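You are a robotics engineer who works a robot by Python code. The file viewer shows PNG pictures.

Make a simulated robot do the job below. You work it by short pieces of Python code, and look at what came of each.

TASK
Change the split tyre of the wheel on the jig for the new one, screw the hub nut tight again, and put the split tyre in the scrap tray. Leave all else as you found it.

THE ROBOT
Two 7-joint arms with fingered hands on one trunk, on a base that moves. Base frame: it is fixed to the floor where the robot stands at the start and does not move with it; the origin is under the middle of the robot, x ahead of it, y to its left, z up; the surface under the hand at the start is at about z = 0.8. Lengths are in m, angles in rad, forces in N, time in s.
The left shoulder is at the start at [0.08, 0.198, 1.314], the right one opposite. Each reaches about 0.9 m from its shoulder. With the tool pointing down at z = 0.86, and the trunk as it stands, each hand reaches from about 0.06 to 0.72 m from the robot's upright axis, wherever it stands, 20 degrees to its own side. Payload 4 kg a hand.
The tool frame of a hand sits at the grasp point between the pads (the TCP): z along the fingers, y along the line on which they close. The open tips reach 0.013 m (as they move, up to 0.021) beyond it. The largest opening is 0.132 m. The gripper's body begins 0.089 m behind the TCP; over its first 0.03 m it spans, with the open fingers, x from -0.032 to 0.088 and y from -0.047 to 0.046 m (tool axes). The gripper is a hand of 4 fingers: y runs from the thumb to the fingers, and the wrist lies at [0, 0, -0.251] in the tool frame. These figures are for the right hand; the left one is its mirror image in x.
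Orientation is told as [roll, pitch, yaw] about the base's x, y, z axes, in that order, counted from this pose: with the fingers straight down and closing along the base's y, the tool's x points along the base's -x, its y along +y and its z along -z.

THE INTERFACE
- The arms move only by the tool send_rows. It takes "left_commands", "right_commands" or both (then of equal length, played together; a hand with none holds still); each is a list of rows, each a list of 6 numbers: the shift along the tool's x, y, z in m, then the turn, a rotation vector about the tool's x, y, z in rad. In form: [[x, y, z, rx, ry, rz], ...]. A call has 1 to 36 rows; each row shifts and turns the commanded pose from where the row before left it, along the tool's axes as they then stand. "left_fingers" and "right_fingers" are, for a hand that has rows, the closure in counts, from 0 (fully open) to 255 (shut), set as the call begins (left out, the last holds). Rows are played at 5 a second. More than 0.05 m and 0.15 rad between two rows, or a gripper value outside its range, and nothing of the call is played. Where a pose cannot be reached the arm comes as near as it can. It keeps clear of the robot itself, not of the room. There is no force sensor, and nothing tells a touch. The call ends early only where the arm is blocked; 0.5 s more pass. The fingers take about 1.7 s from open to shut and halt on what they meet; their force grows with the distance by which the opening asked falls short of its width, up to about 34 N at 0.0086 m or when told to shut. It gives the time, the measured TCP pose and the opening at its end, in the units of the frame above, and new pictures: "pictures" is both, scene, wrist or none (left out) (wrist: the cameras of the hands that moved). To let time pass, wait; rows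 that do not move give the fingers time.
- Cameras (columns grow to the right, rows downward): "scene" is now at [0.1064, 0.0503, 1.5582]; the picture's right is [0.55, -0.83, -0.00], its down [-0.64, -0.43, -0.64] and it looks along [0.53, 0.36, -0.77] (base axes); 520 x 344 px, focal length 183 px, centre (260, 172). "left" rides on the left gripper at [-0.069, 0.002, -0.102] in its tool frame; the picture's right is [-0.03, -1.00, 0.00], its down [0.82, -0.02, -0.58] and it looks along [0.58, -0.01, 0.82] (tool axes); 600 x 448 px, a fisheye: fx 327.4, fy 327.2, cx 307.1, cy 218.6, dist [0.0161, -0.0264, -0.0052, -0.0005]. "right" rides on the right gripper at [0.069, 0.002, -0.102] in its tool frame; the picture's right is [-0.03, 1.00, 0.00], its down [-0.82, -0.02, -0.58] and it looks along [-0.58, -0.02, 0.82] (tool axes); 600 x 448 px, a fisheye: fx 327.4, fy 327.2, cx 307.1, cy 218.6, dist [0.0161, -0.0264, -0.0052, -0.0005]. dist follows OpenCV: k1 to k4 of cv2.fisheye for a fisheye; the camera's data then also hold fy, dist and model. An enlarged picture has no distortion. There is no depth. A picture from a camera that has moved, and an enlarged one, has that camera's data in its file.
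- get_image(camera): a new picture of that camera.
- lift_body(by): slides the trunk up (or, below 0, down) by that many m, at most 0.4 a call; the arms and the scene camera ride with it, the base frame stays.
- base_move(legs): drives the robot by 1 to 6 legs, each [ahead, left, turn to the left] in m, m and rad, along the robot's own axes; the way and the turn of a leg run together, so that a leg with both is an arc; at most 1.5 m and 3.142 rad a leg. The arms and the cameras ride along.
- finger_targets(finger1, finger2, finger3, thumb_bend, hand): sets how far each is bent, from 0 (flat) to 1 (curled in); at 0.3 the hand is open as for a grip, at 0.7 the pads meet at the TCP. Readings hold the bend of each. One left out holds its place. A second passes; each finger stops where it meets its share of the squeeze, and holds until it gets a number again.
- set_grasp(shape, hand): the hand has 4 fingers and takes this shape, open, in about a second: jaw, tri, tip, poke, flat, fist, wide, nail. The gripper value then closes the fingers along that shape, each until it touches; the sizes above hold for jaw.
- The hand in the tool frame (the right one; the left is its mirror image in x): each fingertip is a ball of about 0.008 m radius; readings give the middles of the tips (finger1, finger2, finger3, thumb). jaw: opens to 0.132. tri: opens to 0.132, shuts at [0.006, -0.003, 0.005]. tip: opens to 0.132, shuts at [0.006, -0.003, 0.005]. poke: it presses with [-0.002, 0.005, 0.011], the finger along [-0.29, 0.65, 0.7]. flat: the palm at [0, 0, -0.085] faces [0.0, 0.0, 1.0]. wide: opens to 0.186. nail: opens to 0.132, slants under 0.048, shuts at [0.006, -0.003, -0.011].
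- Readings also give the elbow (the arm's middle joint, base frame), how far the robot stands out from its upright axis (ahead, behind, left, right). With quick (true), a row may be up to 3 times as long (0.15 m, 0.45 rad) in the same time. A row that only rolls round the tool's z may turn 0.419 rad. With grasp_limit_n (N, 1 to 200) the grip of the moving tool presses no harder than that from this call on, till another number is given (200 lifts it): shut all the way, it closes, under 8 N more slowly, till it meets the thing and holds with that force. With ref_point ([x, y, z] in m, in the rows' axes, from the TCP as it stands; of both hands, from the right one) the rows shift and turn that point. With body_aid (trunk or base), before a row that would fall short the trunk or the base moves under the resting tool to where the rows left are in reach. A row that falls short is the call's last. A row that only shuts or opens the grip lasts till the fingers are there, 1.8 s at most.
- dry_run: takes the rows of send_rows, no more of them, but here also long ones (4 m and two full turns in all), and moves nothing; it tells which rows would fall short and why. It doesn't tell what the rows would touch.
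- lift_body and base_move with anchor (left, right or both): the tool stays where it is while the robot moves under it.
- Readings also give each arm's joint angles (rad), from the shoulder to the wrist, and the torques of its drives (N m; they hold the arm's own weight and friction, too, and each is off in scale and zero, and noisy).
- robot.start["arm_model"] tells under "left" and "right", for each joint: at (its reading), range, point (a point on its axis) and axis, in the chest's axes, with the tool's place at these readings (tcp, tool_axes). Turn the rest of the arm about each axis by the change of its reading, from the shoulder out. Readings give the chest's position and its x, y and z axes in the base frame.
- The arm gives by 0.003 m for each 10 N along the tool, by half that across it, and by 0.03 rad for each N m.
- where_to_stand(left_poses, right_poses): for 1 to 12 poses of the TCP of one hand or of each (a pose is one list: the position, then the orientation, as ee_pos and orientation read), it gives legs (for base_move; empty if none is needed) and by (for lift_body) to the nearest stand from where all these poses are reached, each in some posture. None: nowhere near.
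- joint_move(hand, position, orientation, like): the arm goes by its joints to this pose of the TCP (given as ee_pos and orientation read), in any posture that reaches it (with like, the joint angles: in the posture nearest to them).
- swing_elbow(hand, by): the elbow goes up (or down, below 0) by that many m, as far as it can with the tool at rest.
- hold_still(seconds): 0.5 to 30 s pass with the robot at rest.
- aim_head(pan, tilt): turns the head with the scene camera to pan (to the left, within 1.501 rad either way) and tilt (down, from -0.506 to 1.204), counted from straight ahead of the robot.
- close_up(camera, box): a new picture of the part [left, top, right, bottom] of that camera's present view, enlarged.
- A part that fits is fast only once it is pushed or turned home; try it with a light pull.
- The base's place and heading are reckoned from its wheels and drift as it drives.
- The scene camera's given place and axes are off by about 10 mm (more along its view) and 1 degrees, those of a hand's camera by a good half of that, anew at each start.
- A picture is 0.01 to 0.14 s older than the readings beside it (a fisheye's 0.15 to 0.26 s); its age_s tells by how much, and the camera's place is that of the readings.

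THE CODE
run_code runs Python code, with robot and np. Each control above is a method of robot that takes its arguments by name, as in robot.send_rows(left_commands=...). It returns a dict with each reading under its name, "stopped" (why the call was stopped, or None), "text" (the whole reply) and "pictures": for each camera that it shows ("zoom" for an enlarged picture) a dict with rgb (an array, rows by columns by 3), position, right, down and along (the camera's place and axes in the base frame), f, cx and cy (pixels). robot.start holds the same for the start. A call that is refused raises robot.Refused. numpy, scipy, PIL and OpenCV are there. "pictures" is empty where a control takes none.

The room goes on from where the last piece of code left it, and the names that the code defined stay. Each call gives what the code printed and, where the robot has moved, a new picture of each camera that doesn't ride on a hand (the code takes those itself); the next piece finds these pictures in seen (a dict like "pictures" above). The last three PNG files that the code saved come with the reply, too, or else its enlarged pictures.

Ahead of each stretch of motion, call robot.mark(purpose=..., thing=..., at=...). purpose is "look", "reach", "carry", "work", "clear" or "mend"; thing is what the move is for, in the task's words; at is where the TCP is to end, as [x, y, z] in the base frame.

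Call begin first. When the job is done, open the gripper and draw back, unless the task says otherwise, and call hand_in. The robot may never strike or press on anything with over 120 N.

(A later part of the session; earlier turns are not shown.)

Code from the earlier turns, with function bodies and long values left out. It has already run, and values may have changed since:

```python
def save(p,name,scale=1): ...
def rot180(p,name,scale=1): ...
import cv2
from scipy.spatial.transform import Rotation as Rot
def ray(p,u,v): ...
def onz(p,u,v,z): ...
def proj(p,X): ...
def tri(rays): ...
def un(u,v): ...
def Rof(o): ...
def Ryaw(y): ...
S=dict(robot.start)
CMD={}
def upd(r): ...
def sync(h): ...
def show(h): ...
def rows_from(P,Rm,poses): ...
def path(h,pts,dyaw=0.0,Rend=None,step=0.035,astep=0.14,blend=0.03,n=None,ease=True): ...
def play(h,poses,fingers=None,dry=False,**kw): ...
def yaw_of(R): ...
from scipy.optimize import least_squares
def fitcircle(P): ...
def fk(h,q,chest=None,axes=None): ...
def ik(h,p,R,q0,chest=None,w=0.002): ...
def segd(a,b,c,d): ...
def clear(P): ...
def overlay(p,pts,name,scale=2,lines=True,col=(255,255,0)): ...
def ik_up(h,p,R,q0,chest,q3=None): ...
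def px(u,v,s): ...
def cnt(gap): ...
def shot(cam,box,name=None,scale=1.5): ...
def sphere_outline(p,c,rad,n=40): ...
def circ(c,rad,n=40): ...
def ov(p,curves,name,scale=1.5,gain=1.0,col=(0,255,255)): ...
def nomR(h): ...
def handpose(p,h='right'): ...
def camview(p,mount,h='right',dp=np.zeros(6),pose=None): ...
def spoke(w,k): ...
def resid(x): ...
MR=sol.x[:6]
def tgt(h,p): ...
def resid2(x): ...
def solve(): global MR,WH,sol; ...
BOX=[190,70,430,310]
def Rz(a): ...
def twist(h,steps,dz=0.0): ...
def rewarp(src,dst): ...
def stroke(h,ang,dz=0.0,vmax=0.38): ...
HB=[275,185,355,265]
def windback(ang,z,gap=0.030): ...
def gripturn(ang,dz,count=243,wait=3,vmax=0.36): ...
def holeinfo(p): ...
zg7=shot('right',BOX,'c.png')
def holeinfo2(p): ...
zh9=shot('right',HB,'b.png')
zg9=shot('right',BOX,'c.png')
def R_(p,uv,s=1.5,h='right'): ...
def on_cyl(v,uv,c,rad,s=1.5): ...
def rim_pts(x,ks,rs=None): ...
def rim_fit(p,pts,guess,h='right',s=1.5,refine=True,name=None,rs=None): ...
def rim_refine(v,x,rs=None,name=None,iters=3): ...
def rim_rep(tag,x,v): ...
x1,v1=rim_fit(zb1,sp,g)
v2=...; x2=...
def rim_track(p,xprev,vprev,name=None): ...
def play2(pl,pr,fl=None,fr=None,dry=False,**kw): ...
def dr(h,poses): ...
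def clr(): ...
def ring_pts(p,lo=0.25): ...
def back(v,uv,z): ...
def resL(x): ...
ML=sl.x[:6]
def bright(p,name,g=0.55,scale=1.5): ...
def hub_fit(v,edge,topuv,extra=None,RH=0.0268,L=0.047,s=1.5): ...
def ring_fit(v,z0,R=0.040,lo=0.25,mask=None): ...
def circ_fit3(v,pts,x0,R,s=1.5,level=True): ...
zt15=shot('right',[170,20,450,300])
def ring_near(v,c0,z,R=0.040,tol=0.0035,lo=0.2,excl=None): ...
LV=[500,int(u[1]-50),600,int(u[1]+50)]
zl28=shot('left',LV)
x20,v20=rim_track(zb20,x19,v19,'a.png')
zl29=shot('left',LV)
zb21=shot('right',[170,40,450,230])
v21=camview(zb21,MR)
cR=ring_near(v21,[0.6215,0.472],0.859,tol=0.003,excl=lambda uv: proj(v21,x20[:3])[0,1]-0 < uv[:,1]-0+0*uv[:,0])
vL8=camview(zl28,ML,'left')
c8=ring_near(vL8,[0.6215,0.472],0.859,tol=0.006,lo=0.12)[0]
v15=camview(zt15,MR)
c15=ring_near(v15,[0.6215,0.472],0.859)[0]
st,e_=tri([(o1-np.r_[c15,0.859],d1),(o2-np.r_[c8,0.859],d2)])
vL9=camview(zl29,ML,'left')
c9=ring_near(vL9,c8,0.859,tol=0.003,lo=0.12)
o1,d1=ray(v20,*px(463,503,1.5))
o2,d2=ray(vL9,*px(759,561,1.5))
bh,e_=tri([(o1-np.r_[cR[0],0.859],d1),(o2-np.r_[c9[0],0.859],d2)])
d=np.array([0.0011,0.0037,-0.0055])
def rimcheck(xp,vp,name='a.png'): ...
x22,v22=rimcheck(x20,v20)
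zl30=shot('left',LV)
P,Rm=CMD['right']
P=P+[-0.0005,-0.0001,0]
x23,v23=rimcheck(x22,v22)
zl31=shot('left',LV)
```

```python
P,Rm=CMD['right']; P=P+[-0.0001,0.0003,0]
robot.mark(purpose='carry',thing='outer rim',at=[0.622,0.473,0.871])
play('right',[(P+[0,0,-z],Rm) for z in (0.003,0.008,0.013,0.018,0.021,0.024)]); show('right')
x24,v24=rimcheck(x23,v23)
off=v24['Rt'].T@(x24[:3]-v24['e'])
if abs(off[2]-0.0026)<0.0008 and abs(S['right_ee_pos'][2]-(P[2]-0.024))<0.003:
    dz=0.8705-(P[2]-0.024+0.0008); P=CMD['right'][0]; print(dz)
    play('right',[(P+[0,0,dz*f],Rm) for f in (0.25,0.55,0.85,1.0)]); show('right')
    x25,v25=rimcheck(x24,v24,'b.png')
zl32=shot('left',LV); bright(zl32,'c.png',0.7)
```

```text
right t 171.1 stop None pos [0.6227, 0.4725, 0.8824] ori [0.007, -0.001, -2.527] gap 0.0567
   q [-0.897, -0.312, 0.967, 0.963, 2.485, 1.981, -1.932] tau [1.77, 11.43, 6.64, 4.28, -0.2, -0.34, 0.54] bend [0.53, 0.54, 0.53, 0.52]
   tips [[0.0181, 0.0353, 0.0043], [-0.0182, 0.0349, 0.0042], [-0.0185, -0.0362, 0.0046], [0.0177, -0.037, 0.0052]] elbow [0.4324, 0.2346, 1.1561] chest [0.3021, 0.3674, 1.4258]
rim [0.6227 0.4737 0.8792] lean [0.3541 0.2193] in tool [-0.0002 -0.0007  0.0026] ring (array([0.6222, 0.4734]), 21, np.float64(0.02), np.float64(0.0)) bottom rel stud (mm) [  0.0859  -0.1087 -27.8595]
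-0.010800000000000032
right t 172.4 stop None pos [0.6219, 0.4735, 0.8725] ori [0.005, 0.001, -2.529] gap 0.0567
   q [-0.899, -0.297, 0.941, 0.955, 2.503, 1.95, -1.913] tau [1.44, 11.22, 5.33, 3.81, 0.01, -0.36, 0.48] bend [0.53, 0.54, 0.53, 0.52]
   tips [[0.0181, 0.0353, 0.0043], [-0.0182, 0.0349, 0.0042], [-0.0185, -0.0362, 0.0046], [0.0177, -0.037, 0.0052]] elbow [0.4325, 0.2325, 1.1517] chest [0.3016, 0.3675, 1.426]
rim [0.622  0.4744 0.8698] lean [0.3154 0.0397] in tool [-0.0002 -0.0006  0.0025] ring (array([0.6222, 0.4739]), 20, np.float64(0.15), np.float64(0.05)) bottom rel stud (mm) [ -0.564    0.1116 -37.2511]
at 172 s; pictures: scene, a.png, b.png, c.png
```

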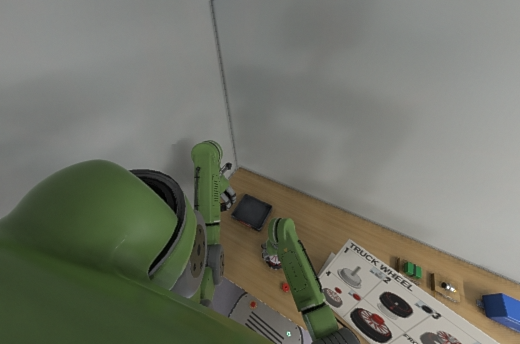

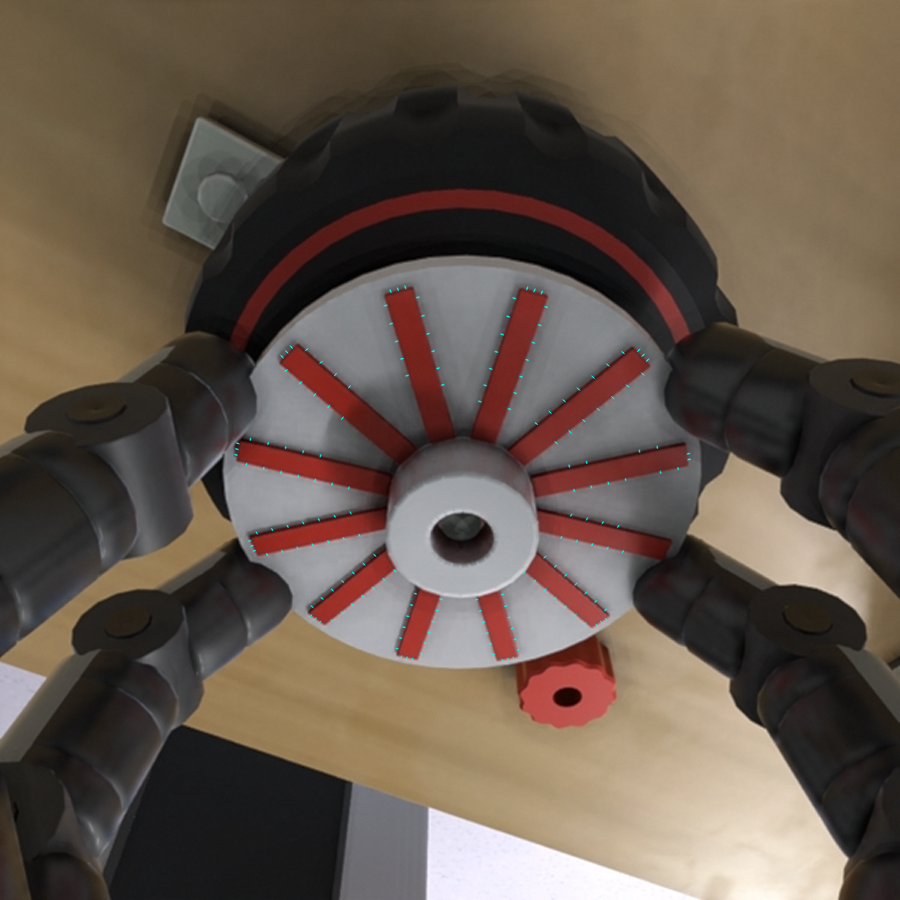

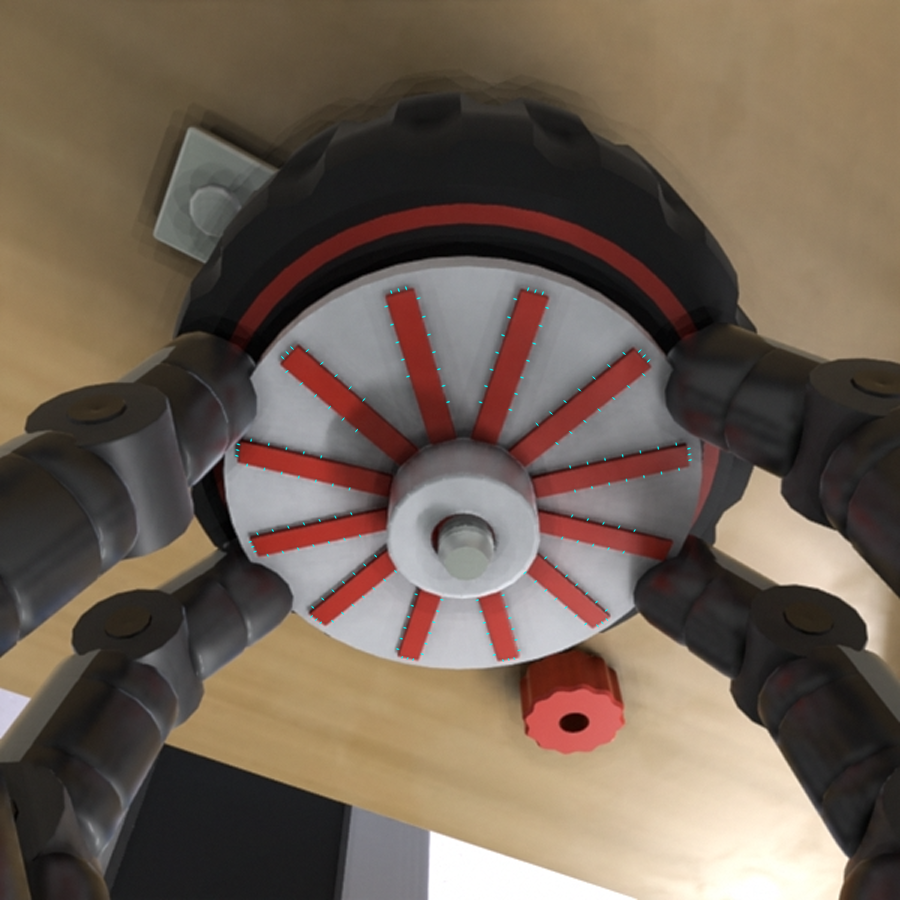

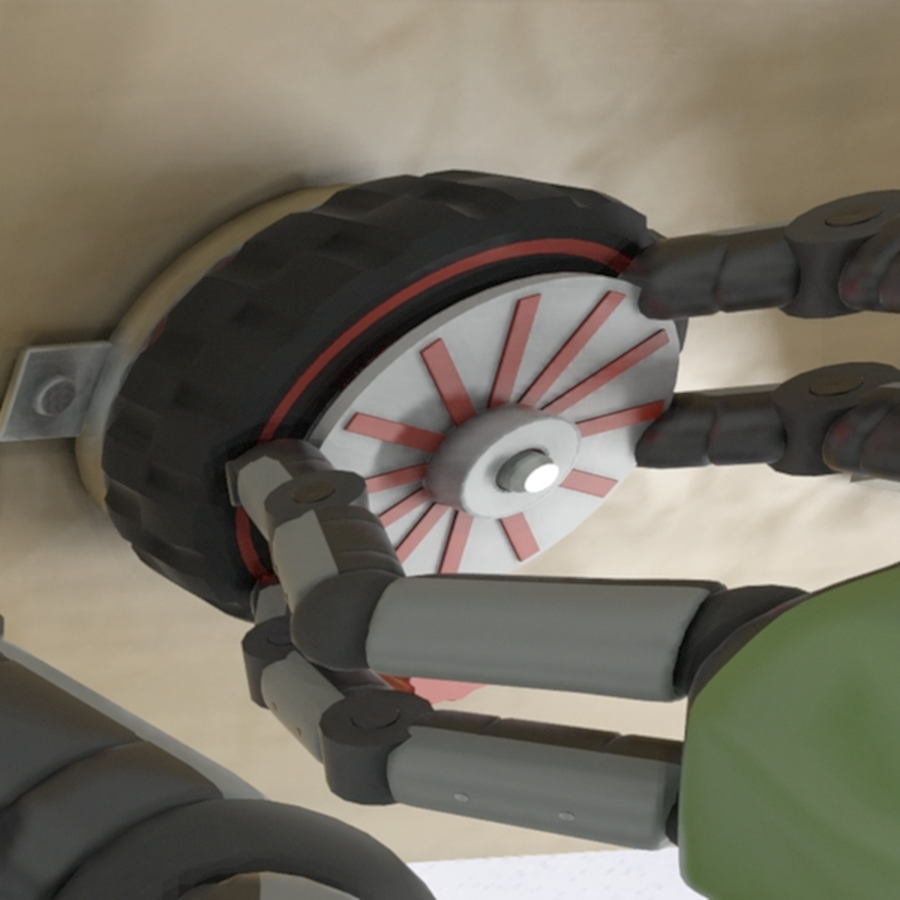

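```python
robot.mark(purpose='clear',thing='outer rim',at=[0.622,0.473,0.905])
P,Rm=CMD['right']
play('right',[(P+[0,0,z],Rm) for z in (0.001,0.0015,0.004,0.014,0.027,0.035)],fingers=cnt(0.082)); show('right')
zb22=shot('right',[160,50,460,350]); v26=camview(zb22,MR); x26=x25.copy(); x26[2]=0.862; x26=rim_refine(v26,x26,name='a.png',iters=7); rim_rep('seated',x26,v26)
zl33=shot('left',LV); bright(zl33,'c.png',0.7)
```

```text
right t 174.1 stop None pos [0.6224, 0.4729, 0.9066] ori [0.007, -0.001, -2.527] gap 0.0809
   q [-0.899, -0.347, 1.042, 0.97, 2.449, 2.049, -1.965] tau [1.57, 12.53, 6.49, 4.09, -0.23, 0.06, 0.51] bend [0.45, 0.45, 0.45, 0.46]
   tips [[0.0179, 0.0493, 0.0045], [-0.0176, 0.0493, 0.0049], [-0.0176, -0.0494, 0.005], [0.0179, -0.049, 0.0043]] elbow [0.4305, 0.2316, 1.1663] chest [0.3033, 0.3684, 1.429]
seated centre [0.6215 0.4733 0.8641] axis lean(deg) [-0.1113 -0.1875] ph 20.3 | in tool [-0.0008 -0.0006  0.0427] [-0.2301  0.3601] hand [0.6223 0.4734 0.9068]
at 174 s; pictures: scene, a.png, c.png
```

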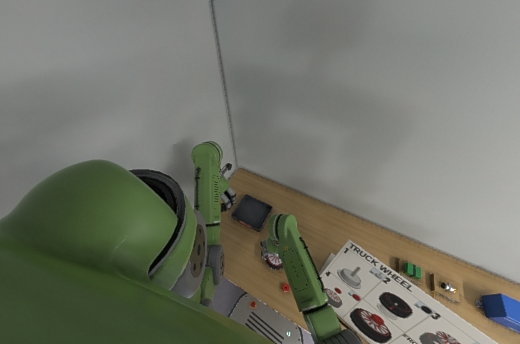

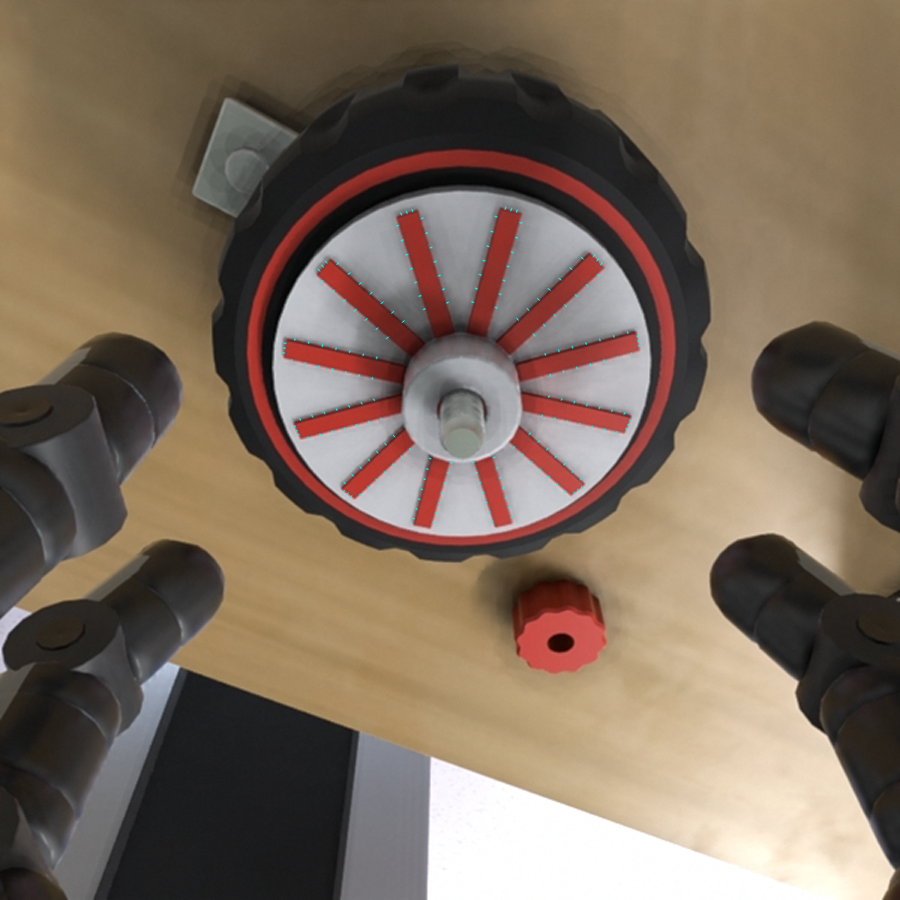

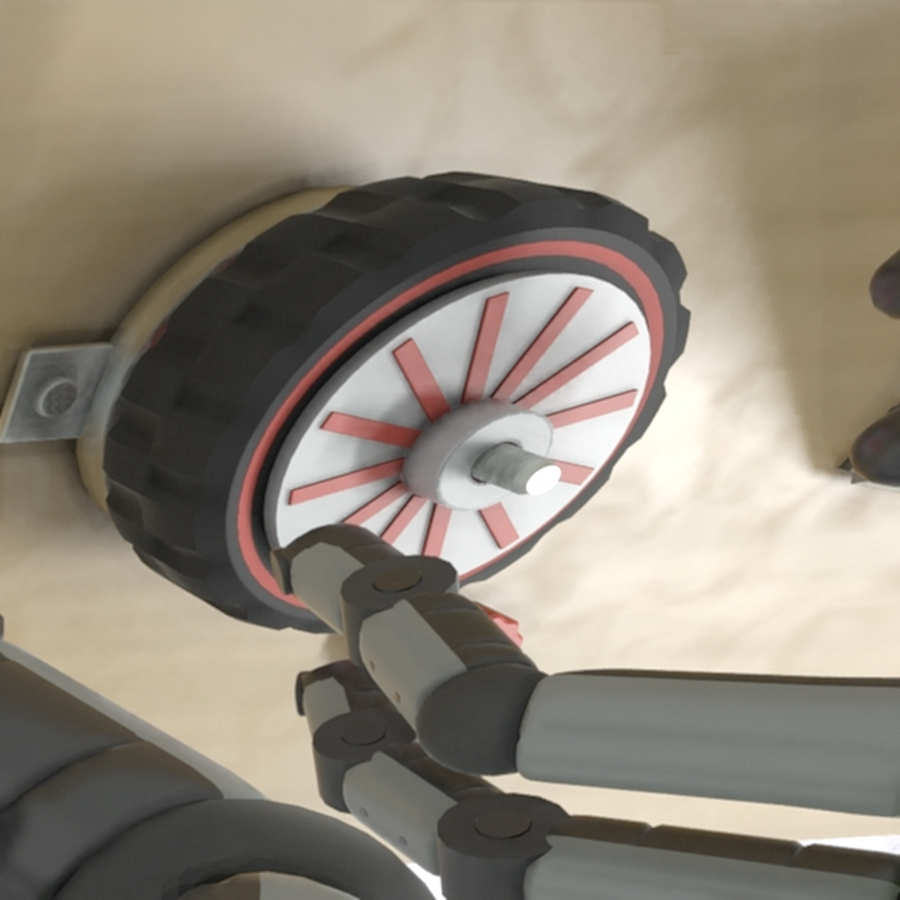

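```python
def on_axis(v,uv,x,s=1.5):
    n=Rot.from_rotvec([x[3],x[4],0]).as_matrix()[:,2]; o,d=ray(v,*px(*uv,s))
    A=np.c_[n,-d]; t=np.linalg.lstsq(A,o-x[:3],rcond=None)[0]; return round(t[0]*1e3,1)
print('stud top over spoke plane: before',on_axis(v2,(474,585),x2),on_axis(v1,(457,543),x1),'now',on_axis(v26,(461,442),x26))
NUTP=onz(v26,*px(560,643,1.5),0.8160); print(NUTP)
Rn_=Rz(4.62-3.75)@CMD['right'][1]
ps=path('right',[np.r_[NUTP[:2],0.905],np.r_[NUTP[:2],0.842]],dyaw=4.62-3.75,Rend=Rot.from_rotvec([-0.006,0,0]).as_matrix()@Rn_,step=0.022,blend=0.035)
t=robot.dry_run(right_commands=rows_from(*CMD['right'],ps+[(np.r_[NUTP[:2],0.814],ps[-1][1])]))['text']; print(t)
if t.startswith('every') and np.linalg.norm(NUTP[:2]-[0.548,0.381])<0.008:
    robot.mark(purpose='reach',thing='hub nut',at=[float(NUTP[0]),float(NUTP[1]),0.815])
    play('right',ps,fingers=cnt(0.036),grasp_limit_n=200); show('right')
    zn4=shot('right',BOX,'a.png')
```

```text
stud top over spoke plane: before 22.4 21.8 now 21.0
[0.5458 0.382  0.816 ]
every row is in reach
right fingertips at the last pose, as now bent (base frame): [[0.596, 0.393, 0.81], [0.592, 0.357, 0.81], [0.495, 0.366, 0.81], [0.498, 0.402, 0.809]]
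right t 176.6 stop None pos [0.5446, 0.3788, 0.8436] ori [0.0, -0.012, -1.661] gap 0.0362
   q [-0.913, -0.768, 1.052, 1.213, 2.562, 1.82, -2.705] tau [1.57, 4.3, 4.95, 4.94, -0.09, -0.01, 0.53] bend [0.59, 0.59, 0.59, 0.59]
   tips [[0.0185, 0.0258, 0.005], [-0.0179, 0.026, 0.0045], [-0.0177, -0.0266, 0.0048], [0.0183, -0.0262, 0.0059]] elbow [0.3607, 0.142, 1.1546] chest [0.3019, 0.3667, 1.4258]
at 177 s; pictures: scene, a.png
```

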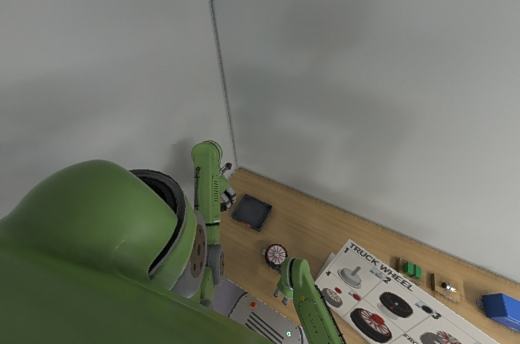

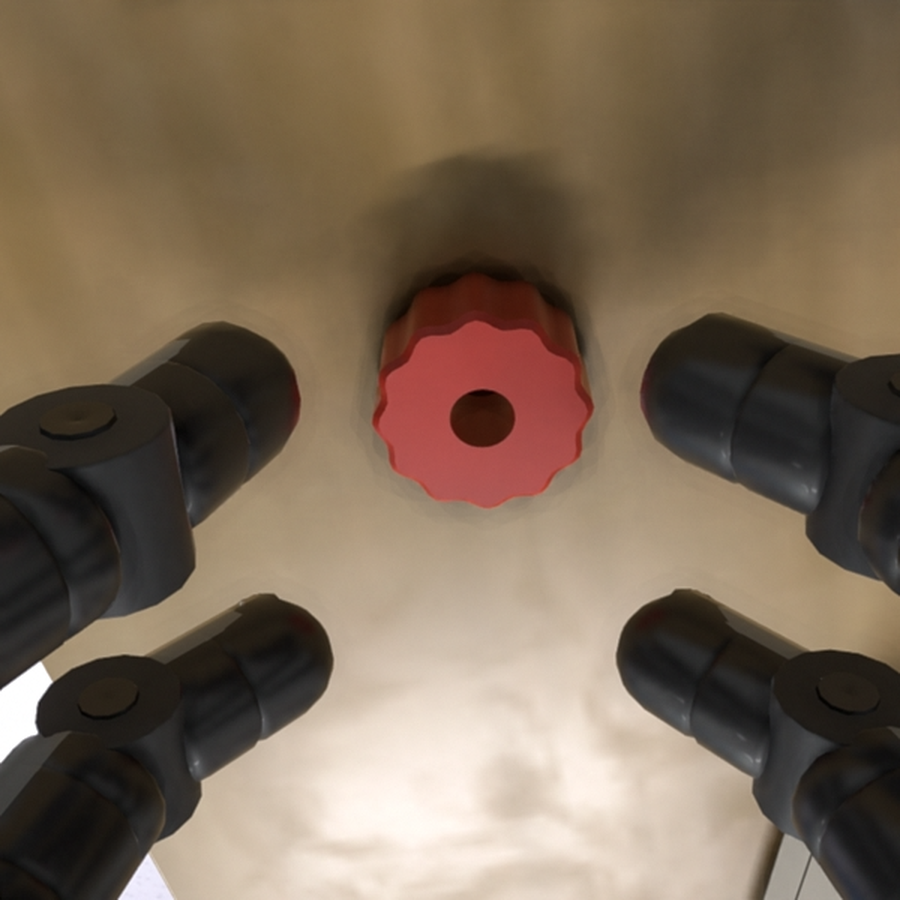

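```python
v=camview(zn4,MR); c=onz(v,*px(482,418,1.5),0.8160); print(c,v['e'])
def level_fix(h='right',gain=1.0):
    z=-Rof(S[h+'_orientation'])[:,2]; return Rot.from_rotvec(gain*np.cross(z,[0,0,1])).as_matrix()
P,Rm=CMD['right']; G=P+np.r_[c[:2]-v['e'][:2],0.8147-v['e'][2]]; print(G); assert np.linalg.norm((G-P)[:2])<0.006
play('right',path('right',[G+[0,0,0.012],G],Rend=level_fix(gain=0.85)@Rm,step=0.009,blend=0.005)); show('right')
zn5=shot('right',BOX,'a.png'); zh15=shot('right',HB); print(holeinfo(zh15))
```

```text
[0.5464 0.3823 0.816 ] [0.5447 0.3795 0.8443]
[0.5476 0.3848 0.8124]
right t 178.3 stop None pos [0.5489, 0.3828, 0.8132] ori [0.004, 0.0, -1.662] gap 0.0366
   q [-0.904, -0.702, 0.97, 1.161, 2.616, 1.712, -2.662] tau [0.95, 2.9, 4.18, 2.52, -0.01, 0.18, 0.62] bend [0.59, 0.59, 0.59, 0.59]
   tips [[0.0185, 0.0258, 0.005], [-0.0179, 0.026, 0.0045], [-0.0178, -0.0246, 0.0051], [0.0183, -0.0262, 0.0059]] elbow [0.3663, 0.1459, 1.1436] chest [0.3018, 0.3667, 1.4259]
[424.3944 397.516  239.1247      nan]
at 178 s; pictures: scene, a.png
```

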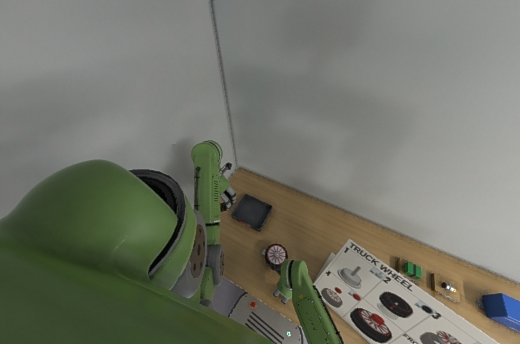

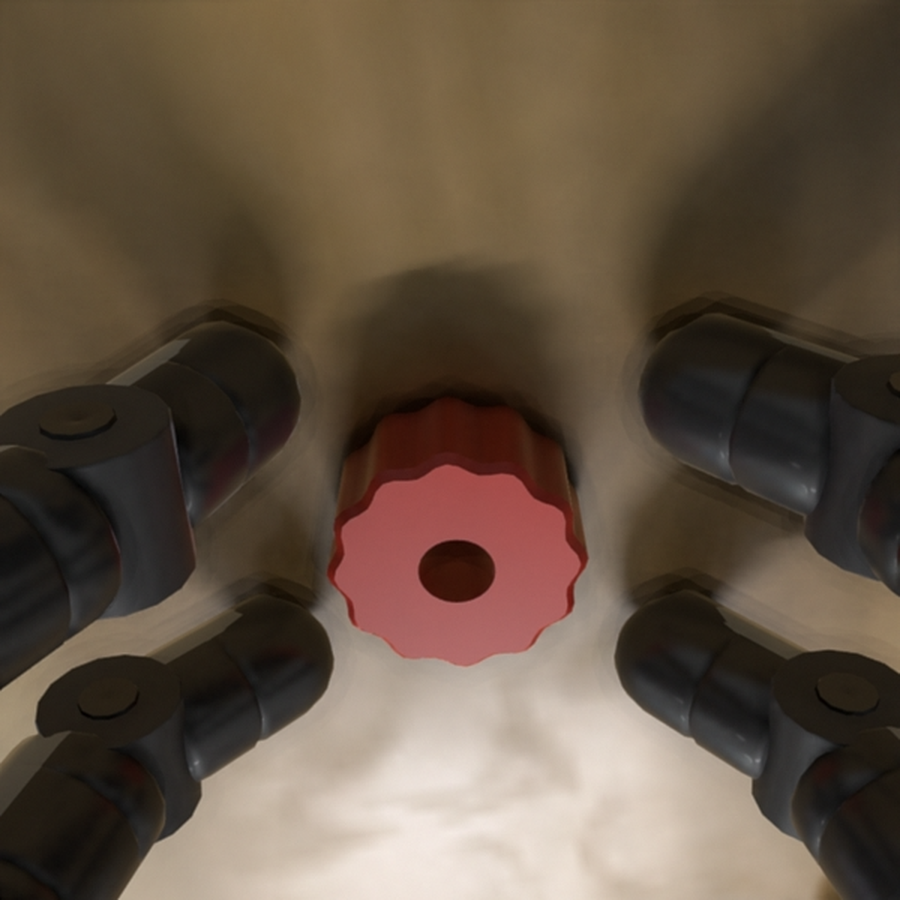

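```python
P,Rm=CMD['right']; P2=P+Rm@np.array([0.0,-0.0012,-0.0008])
play('right',[(P2,Rm)]*5,fingers=243,grasp_limit_n=7); show('right')
zh16=shot('right',HB); print(holeinfo(zh16)); zn6=shot('right',BOX,'a.png')
robot.mark(purpose='carry',thing='hub nut',at=[0.548,0.383,0.84])
play('right',[(P2+[0,0,z],Rm) for z in (0.003,0.010,0.018,0.026)]); show('right')
zh17=shot('right',HB,'b.png'); print(holeinfo(zh17)); zn7=shot('right',BOX,'c.png')
```

```text
right t 180.5 stop None pos [0.5465, 0.3824, 0.8153] ori [0.002, 0.0, -1.662] gap 0.0114
   q [-0.909, -0.702, 0.969, 1.161, 2.616, 1.712, -2.656] tau [1.8, 4.24, 4.95, 4.36, -0.08, -0.09, 0.49] bend [0.71, 0.71, 0.71, 0.67]
   tips [[0.0184, 0.0082, 0.0031], [-0.0184, 0.008, 0.0033], [-0.0183, -0.0079, 0.0029], [0.0184, -0.0098, 0.0033]] elbow [0.3663, 0.1459, 1.1436] chest [0.302, 0.3668, 1.4258]
[454.3521 390.2381 241.4972      nan]
right t 181.8 stop None pos [0.5471, 0.3826, 0.8391] ori [0.002, 0.0, -1.662] gap 0.0114
   q [-0.909, -0.752, 1.031, 1.21, 2.58, 1.794, -2.693] tau [1.79, 5.59, 4.88, 4.48, -0.12, 0.1, 0.47] bend [0.71, 0.71, 0.71, 0.67]
   tips [[0.0184, 0.0082, 0.0031], [-0.0184, 0.008, 0.0033], [-0.0183, -0.0079, 0.0029], [0.0184, -0.0098, 0.0033]] elbow [0.362, 0.1432, 1.151] chest [0.302, 0.3668, 1.4258]
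[454.7063 390.2184 241.3989      nan]
at 182 s; pictures: scene, a.png, b.png, c.png
```

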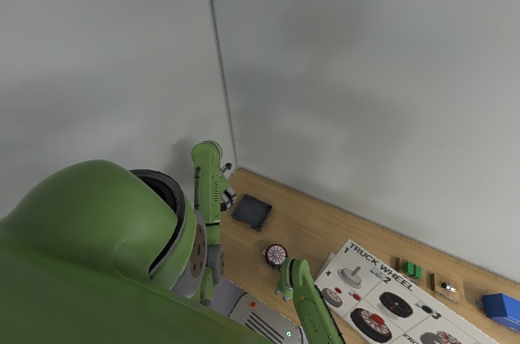

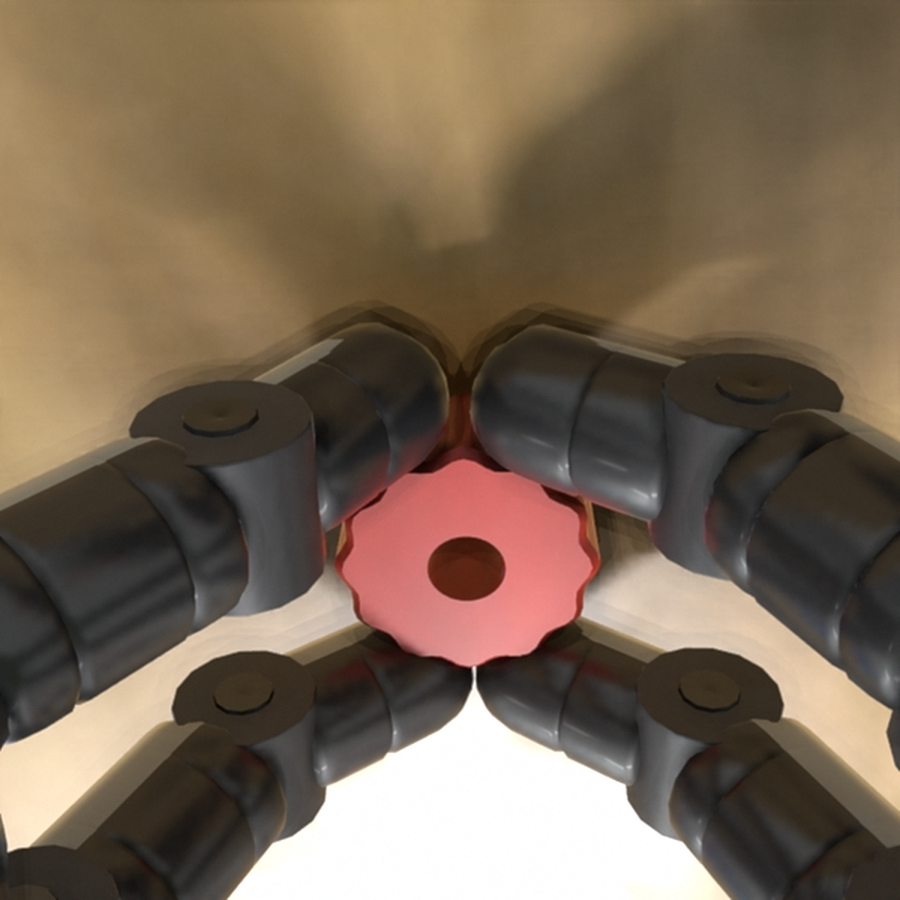

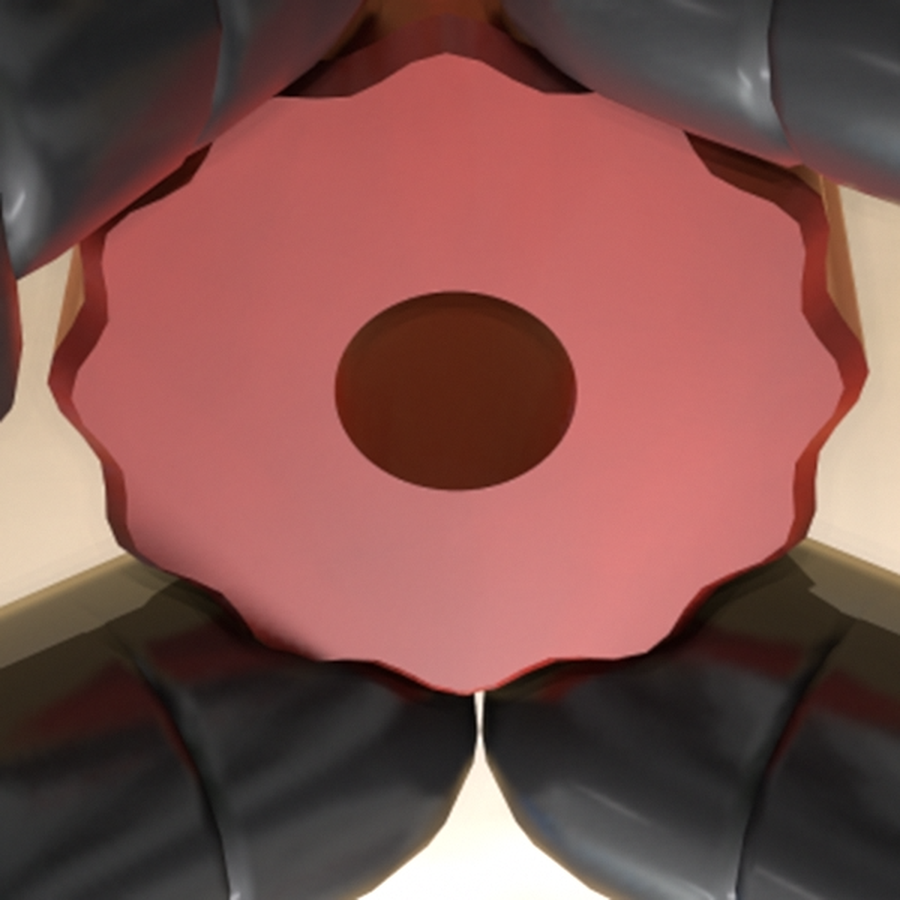

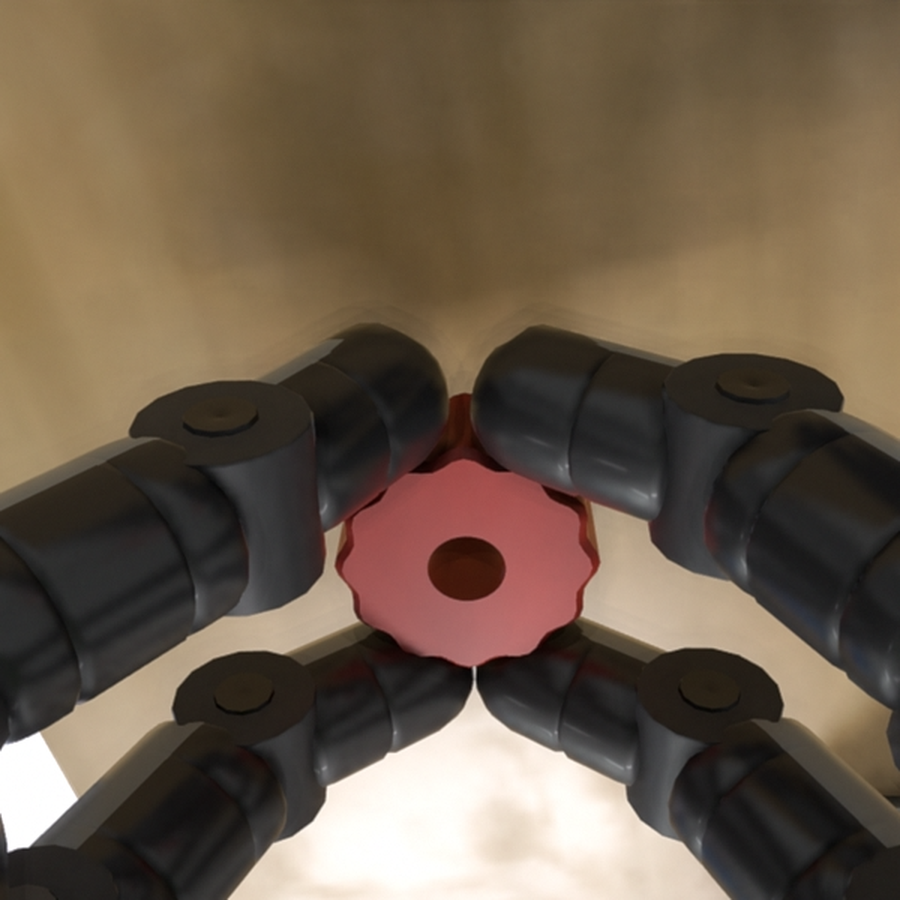

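```python
def nut_fit(p,lobes,hole,RL=None,s=1.5):
    v=camview(p,MR); z0=v['e'][2]+0.001; Q=np.array([onz(v,*px(*u,s),z0) for u in lobes]); c=onz(v,*px(*hole,s),z0)
    ang=np.arctan2(Q[:,1]-c[1],Q[:,0]-c[0]); ph=np.angle(np.mean(np.exp(12j*ang)))/12; ks=np.round((ang-ph)/(np.pi/6))
    U=np.array([px(*u,s) for u in lobes])
    f=lambda x: np.r_[(proj(v,rim_pts(x,ks,RL))-U).ravel()/2,(proj(v,x[:3])[0]-px(*hole,s))]
    so=least_squares(f,np.r_[c,0,0,ph],x_scale=[1e-3]*3+[1e-2]*3,loss='soft_l1'); x=so.x; n=Rot.from_rotvec([x[3],x[4],0]).as_matrix()[:,2]
    print('nut in tool',v['Rt'].T@(x[:3]-v['e']),'lean in tool',np.degrees(v['Rt'].T@n)[:2],'cost',round(so.cost,1)); return v['Rt'].T@(x[:3]-v['e']),v['Rt'].T@n
nF=nut_fit(zh9,[(395,79),(597,91),(765,178),(846,348),(823,515),(700,640),(520,698),(330,686),(175,603),(85,452),(88,300),(198,155)],(459.3,405.7),0.0140)
nN=nut_fit(zh17,[(448,53),(802,222),(843,373),(793,537),(650,653),(473,692),(128,550),(74,393),(106,238)],(454.7,390.2),0.0140)
robot.mark(purpose='carry',thing='hub nut',at=[0.622,0.473,0.903])
P,Rm=CMD['right']; b=np.array(S['right_ee_pos'])-P; print(b)
T7=np.array([0.6218,0.4733])-(Rm@np.r_[nN[0][:2],0])[:2]-b[:2]
ps=path('right',[np.r_[P[:2]+[0.008,0.01],0.914-b[2]],np.r_[T7,0.916-b[2]],np.r_[T7,0.9035-b[2]]],step=0.02,blend=0.02)
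play('right',ps); show('right')
zn8=shot('right',[190,50,430,290],'a.png')
zl34=shot('left',[535,125,595,185]); bright(zl34,'c.png',0.7)
```

```text
nut in tool [-0.0004 -0.0005 -0.0022] lean in tool [ 0.2138 -0.037 ] cost 16.0
nut in tool [ 0.0003 -0.0006 -0.0022] lean in tool [ 0.2185 -0.5369] cost 13.3
[ 0.0007 -0.0023 -0.0001]
right t 184.7 stop None pos [0.6212, 0.4723, 0.9034] ori [0.0, -0.003, -1.661] gap 0.0109
   q [-0.899, -0.37, 1.1, 0.923, 2.464, 2.028, -2.82] tau [2.27, 11.07, 6.88, 4.52, -0.02, -0.09, 0.47] bend [0.71, 0.7, 0.71, 0.67]
   tips [[0.0184, 0.0082, 0.0031], [-0.0184, 0.008, 0.0033], [-0.0183, -0.0079, 0.0029], [0.0184, -0.0098, 0.0033]] elbow [0.4315, 0.2291, 1.1656] chest [0.3022, 0.367, 1.4258]
at 185 s; pictures: scene, a.png, c.png
```

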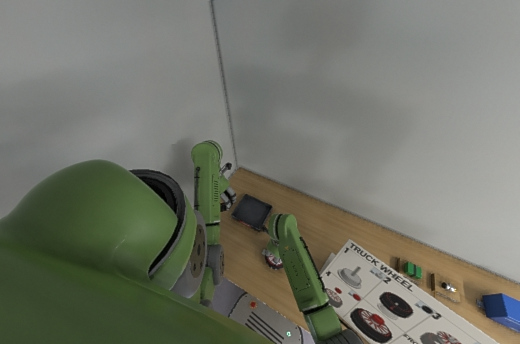

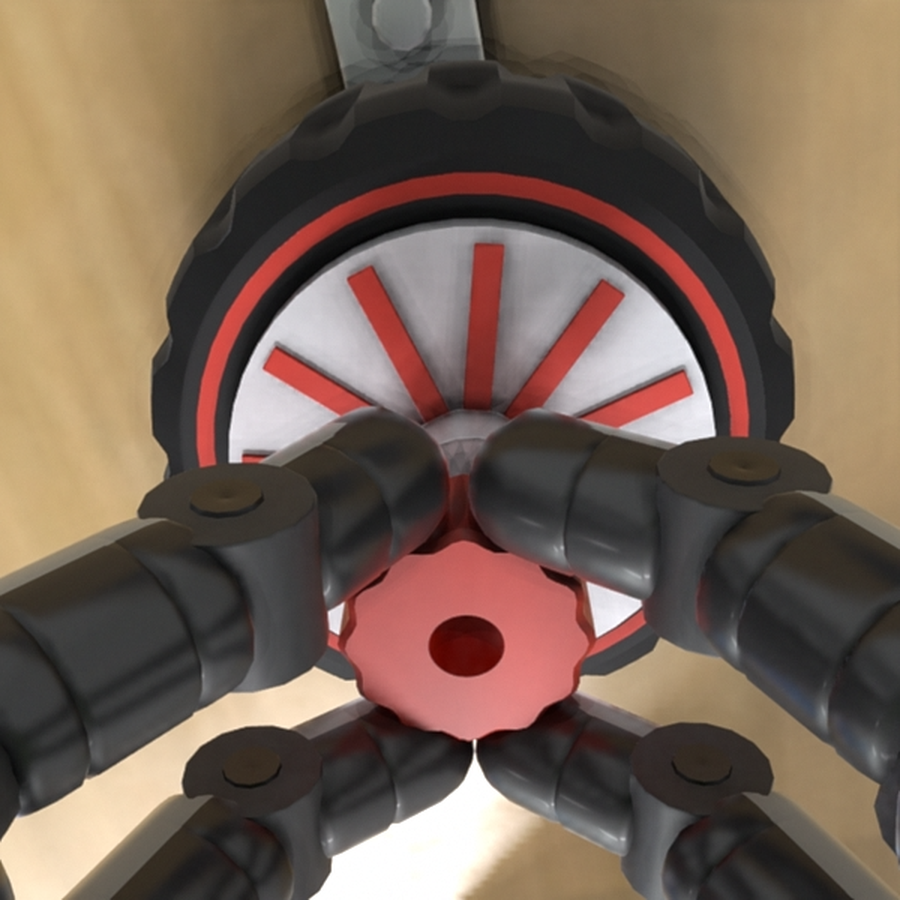

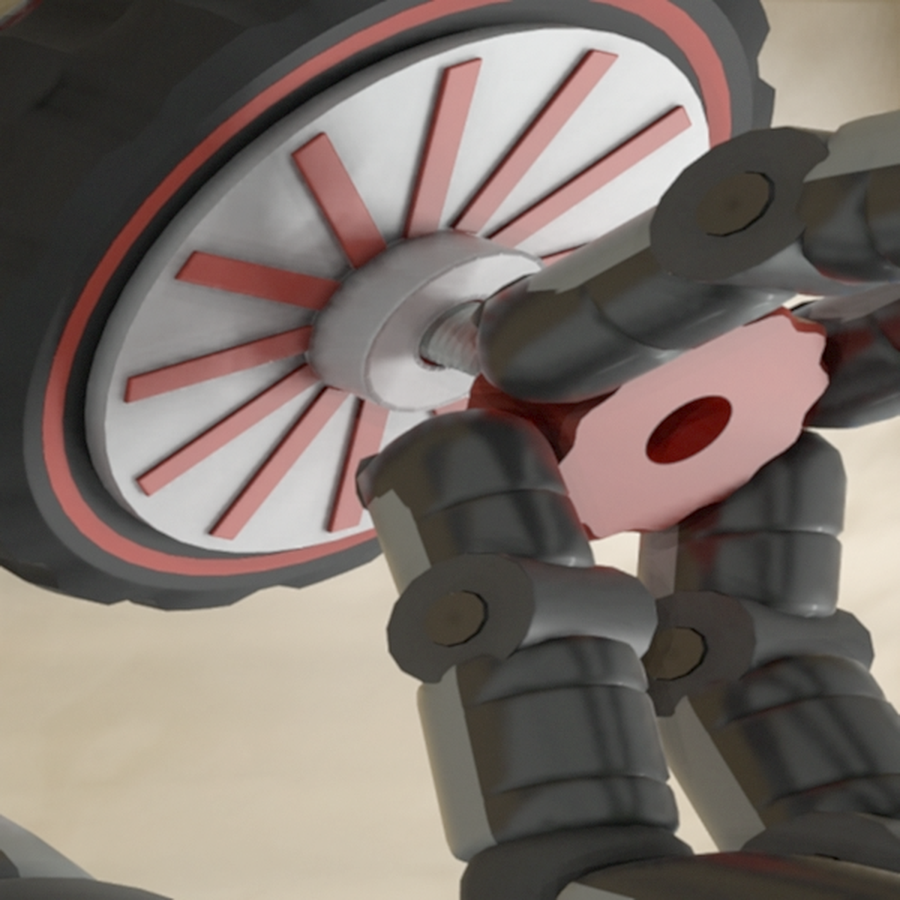

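```python
def rim_level(p,pts,z,s=1.5):
    v=camview(p,MR); Pw=np.array([onz(v,*px(u,w,s),z) for u,w in pts]); c=np.array([0.6216,0.4728])
    ang=np.arctan2(Pw[:,1]-c[1],Pw[:,0]-c[0]); ph=np.angle(np.mean(np.exp(12j*ang)))/12; ks=np.round((ang-ph)/(np.pi/6)); U=np.array([px(u,w,s) for u,w in pts])
    x=least_squares(lambda x:np.r_[(proj(v,rim_pts(x,ks))-U).ravel(),x[3:5]/0.002,(x[2]-z)/0.002],np.r_[c,z,0,0,ph],x_scale=[1e-3]*3+[1e-2]*3).x
    xr=rim_refine(v,x)
    for y in (x,xr):
        n=Rot.from_rotvec([y[3],y[4],0]).as_matrix()[:,2]
        print('  rim',y[:3],'lean',np.degrees(n[:2]),'ph',round(np.degrees(y[5])%30,1),'stud top in tool',v['Rt'].T@(y[:3]+0.022*n-v['e']))
    return x,v
print('now'); x27,v27=rim_level(zn8,[(488,245),(361,271),(269,358),(612,286),(689,381)],0.863)
print('free'); rim_level(zg9,[(392,188),(539,188),(269,262),(661,260),(214,370)],0.862)
print('last threaded'); rim_level(zg7,[(380,207),(532,200),(259,288),(662,268)],0.862)
vL=camview(zl34,ML,'left'); xl,_=rim_fit(zl34,[(462,61),(603,52),(685,116),(307,143),(186,265),(126,389),(142,487),(221,537),(343,530)],[0,0,0.863],h='left',refine=False); rim_rep('left',xl,vL)
o1,d1=ray(v27,*px(466,646,1.5)); o2,d2=ray(vL,*px(689,429,1.5))
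print('nut top rel rim',tri([(o1-x27[:3],d1),(o2-xl[:3],d2)]))
```

```text
now
  rim [0.6222 0.4719 0.861 ] lean [-0.0014  0.0064] ph 20.5 stud top in tool [-0.0009  0.0003  0.0209]
  rim [0.6221 0.4721 0.8612] lean [-0.0006 -0.4169] ph 20.3 stud top in tool [-0.0009  0.0002  0.0207]
free
  rim [0.6212 0.4716 0.8642] lean [-0.0047 -0.0157] ph 9.9 stud top in tool [-0.0002 -0.0011  0.0085]
  rim [0.6212 0.4719 0.8649] lean [-0.132  -0.2772] ph 10.0 stud top in tool [ 0.0001 -0.0012  0.0078]
last threaded
  rim [0.6222 0.4724 0.8622] lean [0.0028 0.0007] ph 13.3 stud top in tool [-0.0003 -0.0005  0.0028]
  rim [0.6221 0.4726 0.8626] lean [0.7196 0.0329] ph 13.2 stud top in tool [-0.0001 -0.0003  0.0024]
left centre [0.6205 0.4701 0.8604] axis lean(deg) [0.3105 0.4862] ph 20.2 | in tool [ 0.0183 -0.2931  0.178 ] [-0.0119  0.5978] hand [0.638  0.763  1.0389]
nut top rel rim (array([-0.001 , -0.0001,  0.043 ]), [np.float64(6.0736053399067695e-05), np.float64(6.0736053399095546e-05)])
at 185 s; pictures: none, as the robot has not moved
```

```python
P,Rm=CMD['right']; P=P+[0.0009,-0.0003,0]
robot.mark(purpose='carry',thing='hub nut',at=[0.622,0.473,0.890])
play('right',[(P+[0,0,-z],Rm) for z in (0.002,0.0045,0.007,0.009,0.011)]); show('right')
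zh18=shot('right',HB,'a.png'); print(holeinfo2(zh18)); zn9=shot('right',[190,50,430,290],'b.png')
zl35=shot('left',[535,125,595,185]); bright(zl35,'c.png',0.7)
```

```text
right t 186.2 stop None pos [0.622, 0.4727, 0.8924] ori [0.001, -0.003, -1.661] gap 0.011
   q [-0.899, -0.356, 1.063, 0.916, 2.485, 1.986, -2.8] tau [2.02, 12.38, 6.84, 5.18, 0.13, 0.06, 0.46] bend [0.71, 0.7, 0.71, 0.67]
   tips [[0.0184, 0.0082, 0.0031], [-0.0184, 0.008, 0.0033], [-0.0176, -0.0069, 0.0029], [0.0183, -0.01, 0.0024]] elbow [0.4305, 0.231, 1.1633] chest [0.3027, 0.368, 1.4244]
[462.8456 393.2142 240.3662 182.1634   0.6469]
at 186 s; pictures: scene, a.png, b.png, c.png
```

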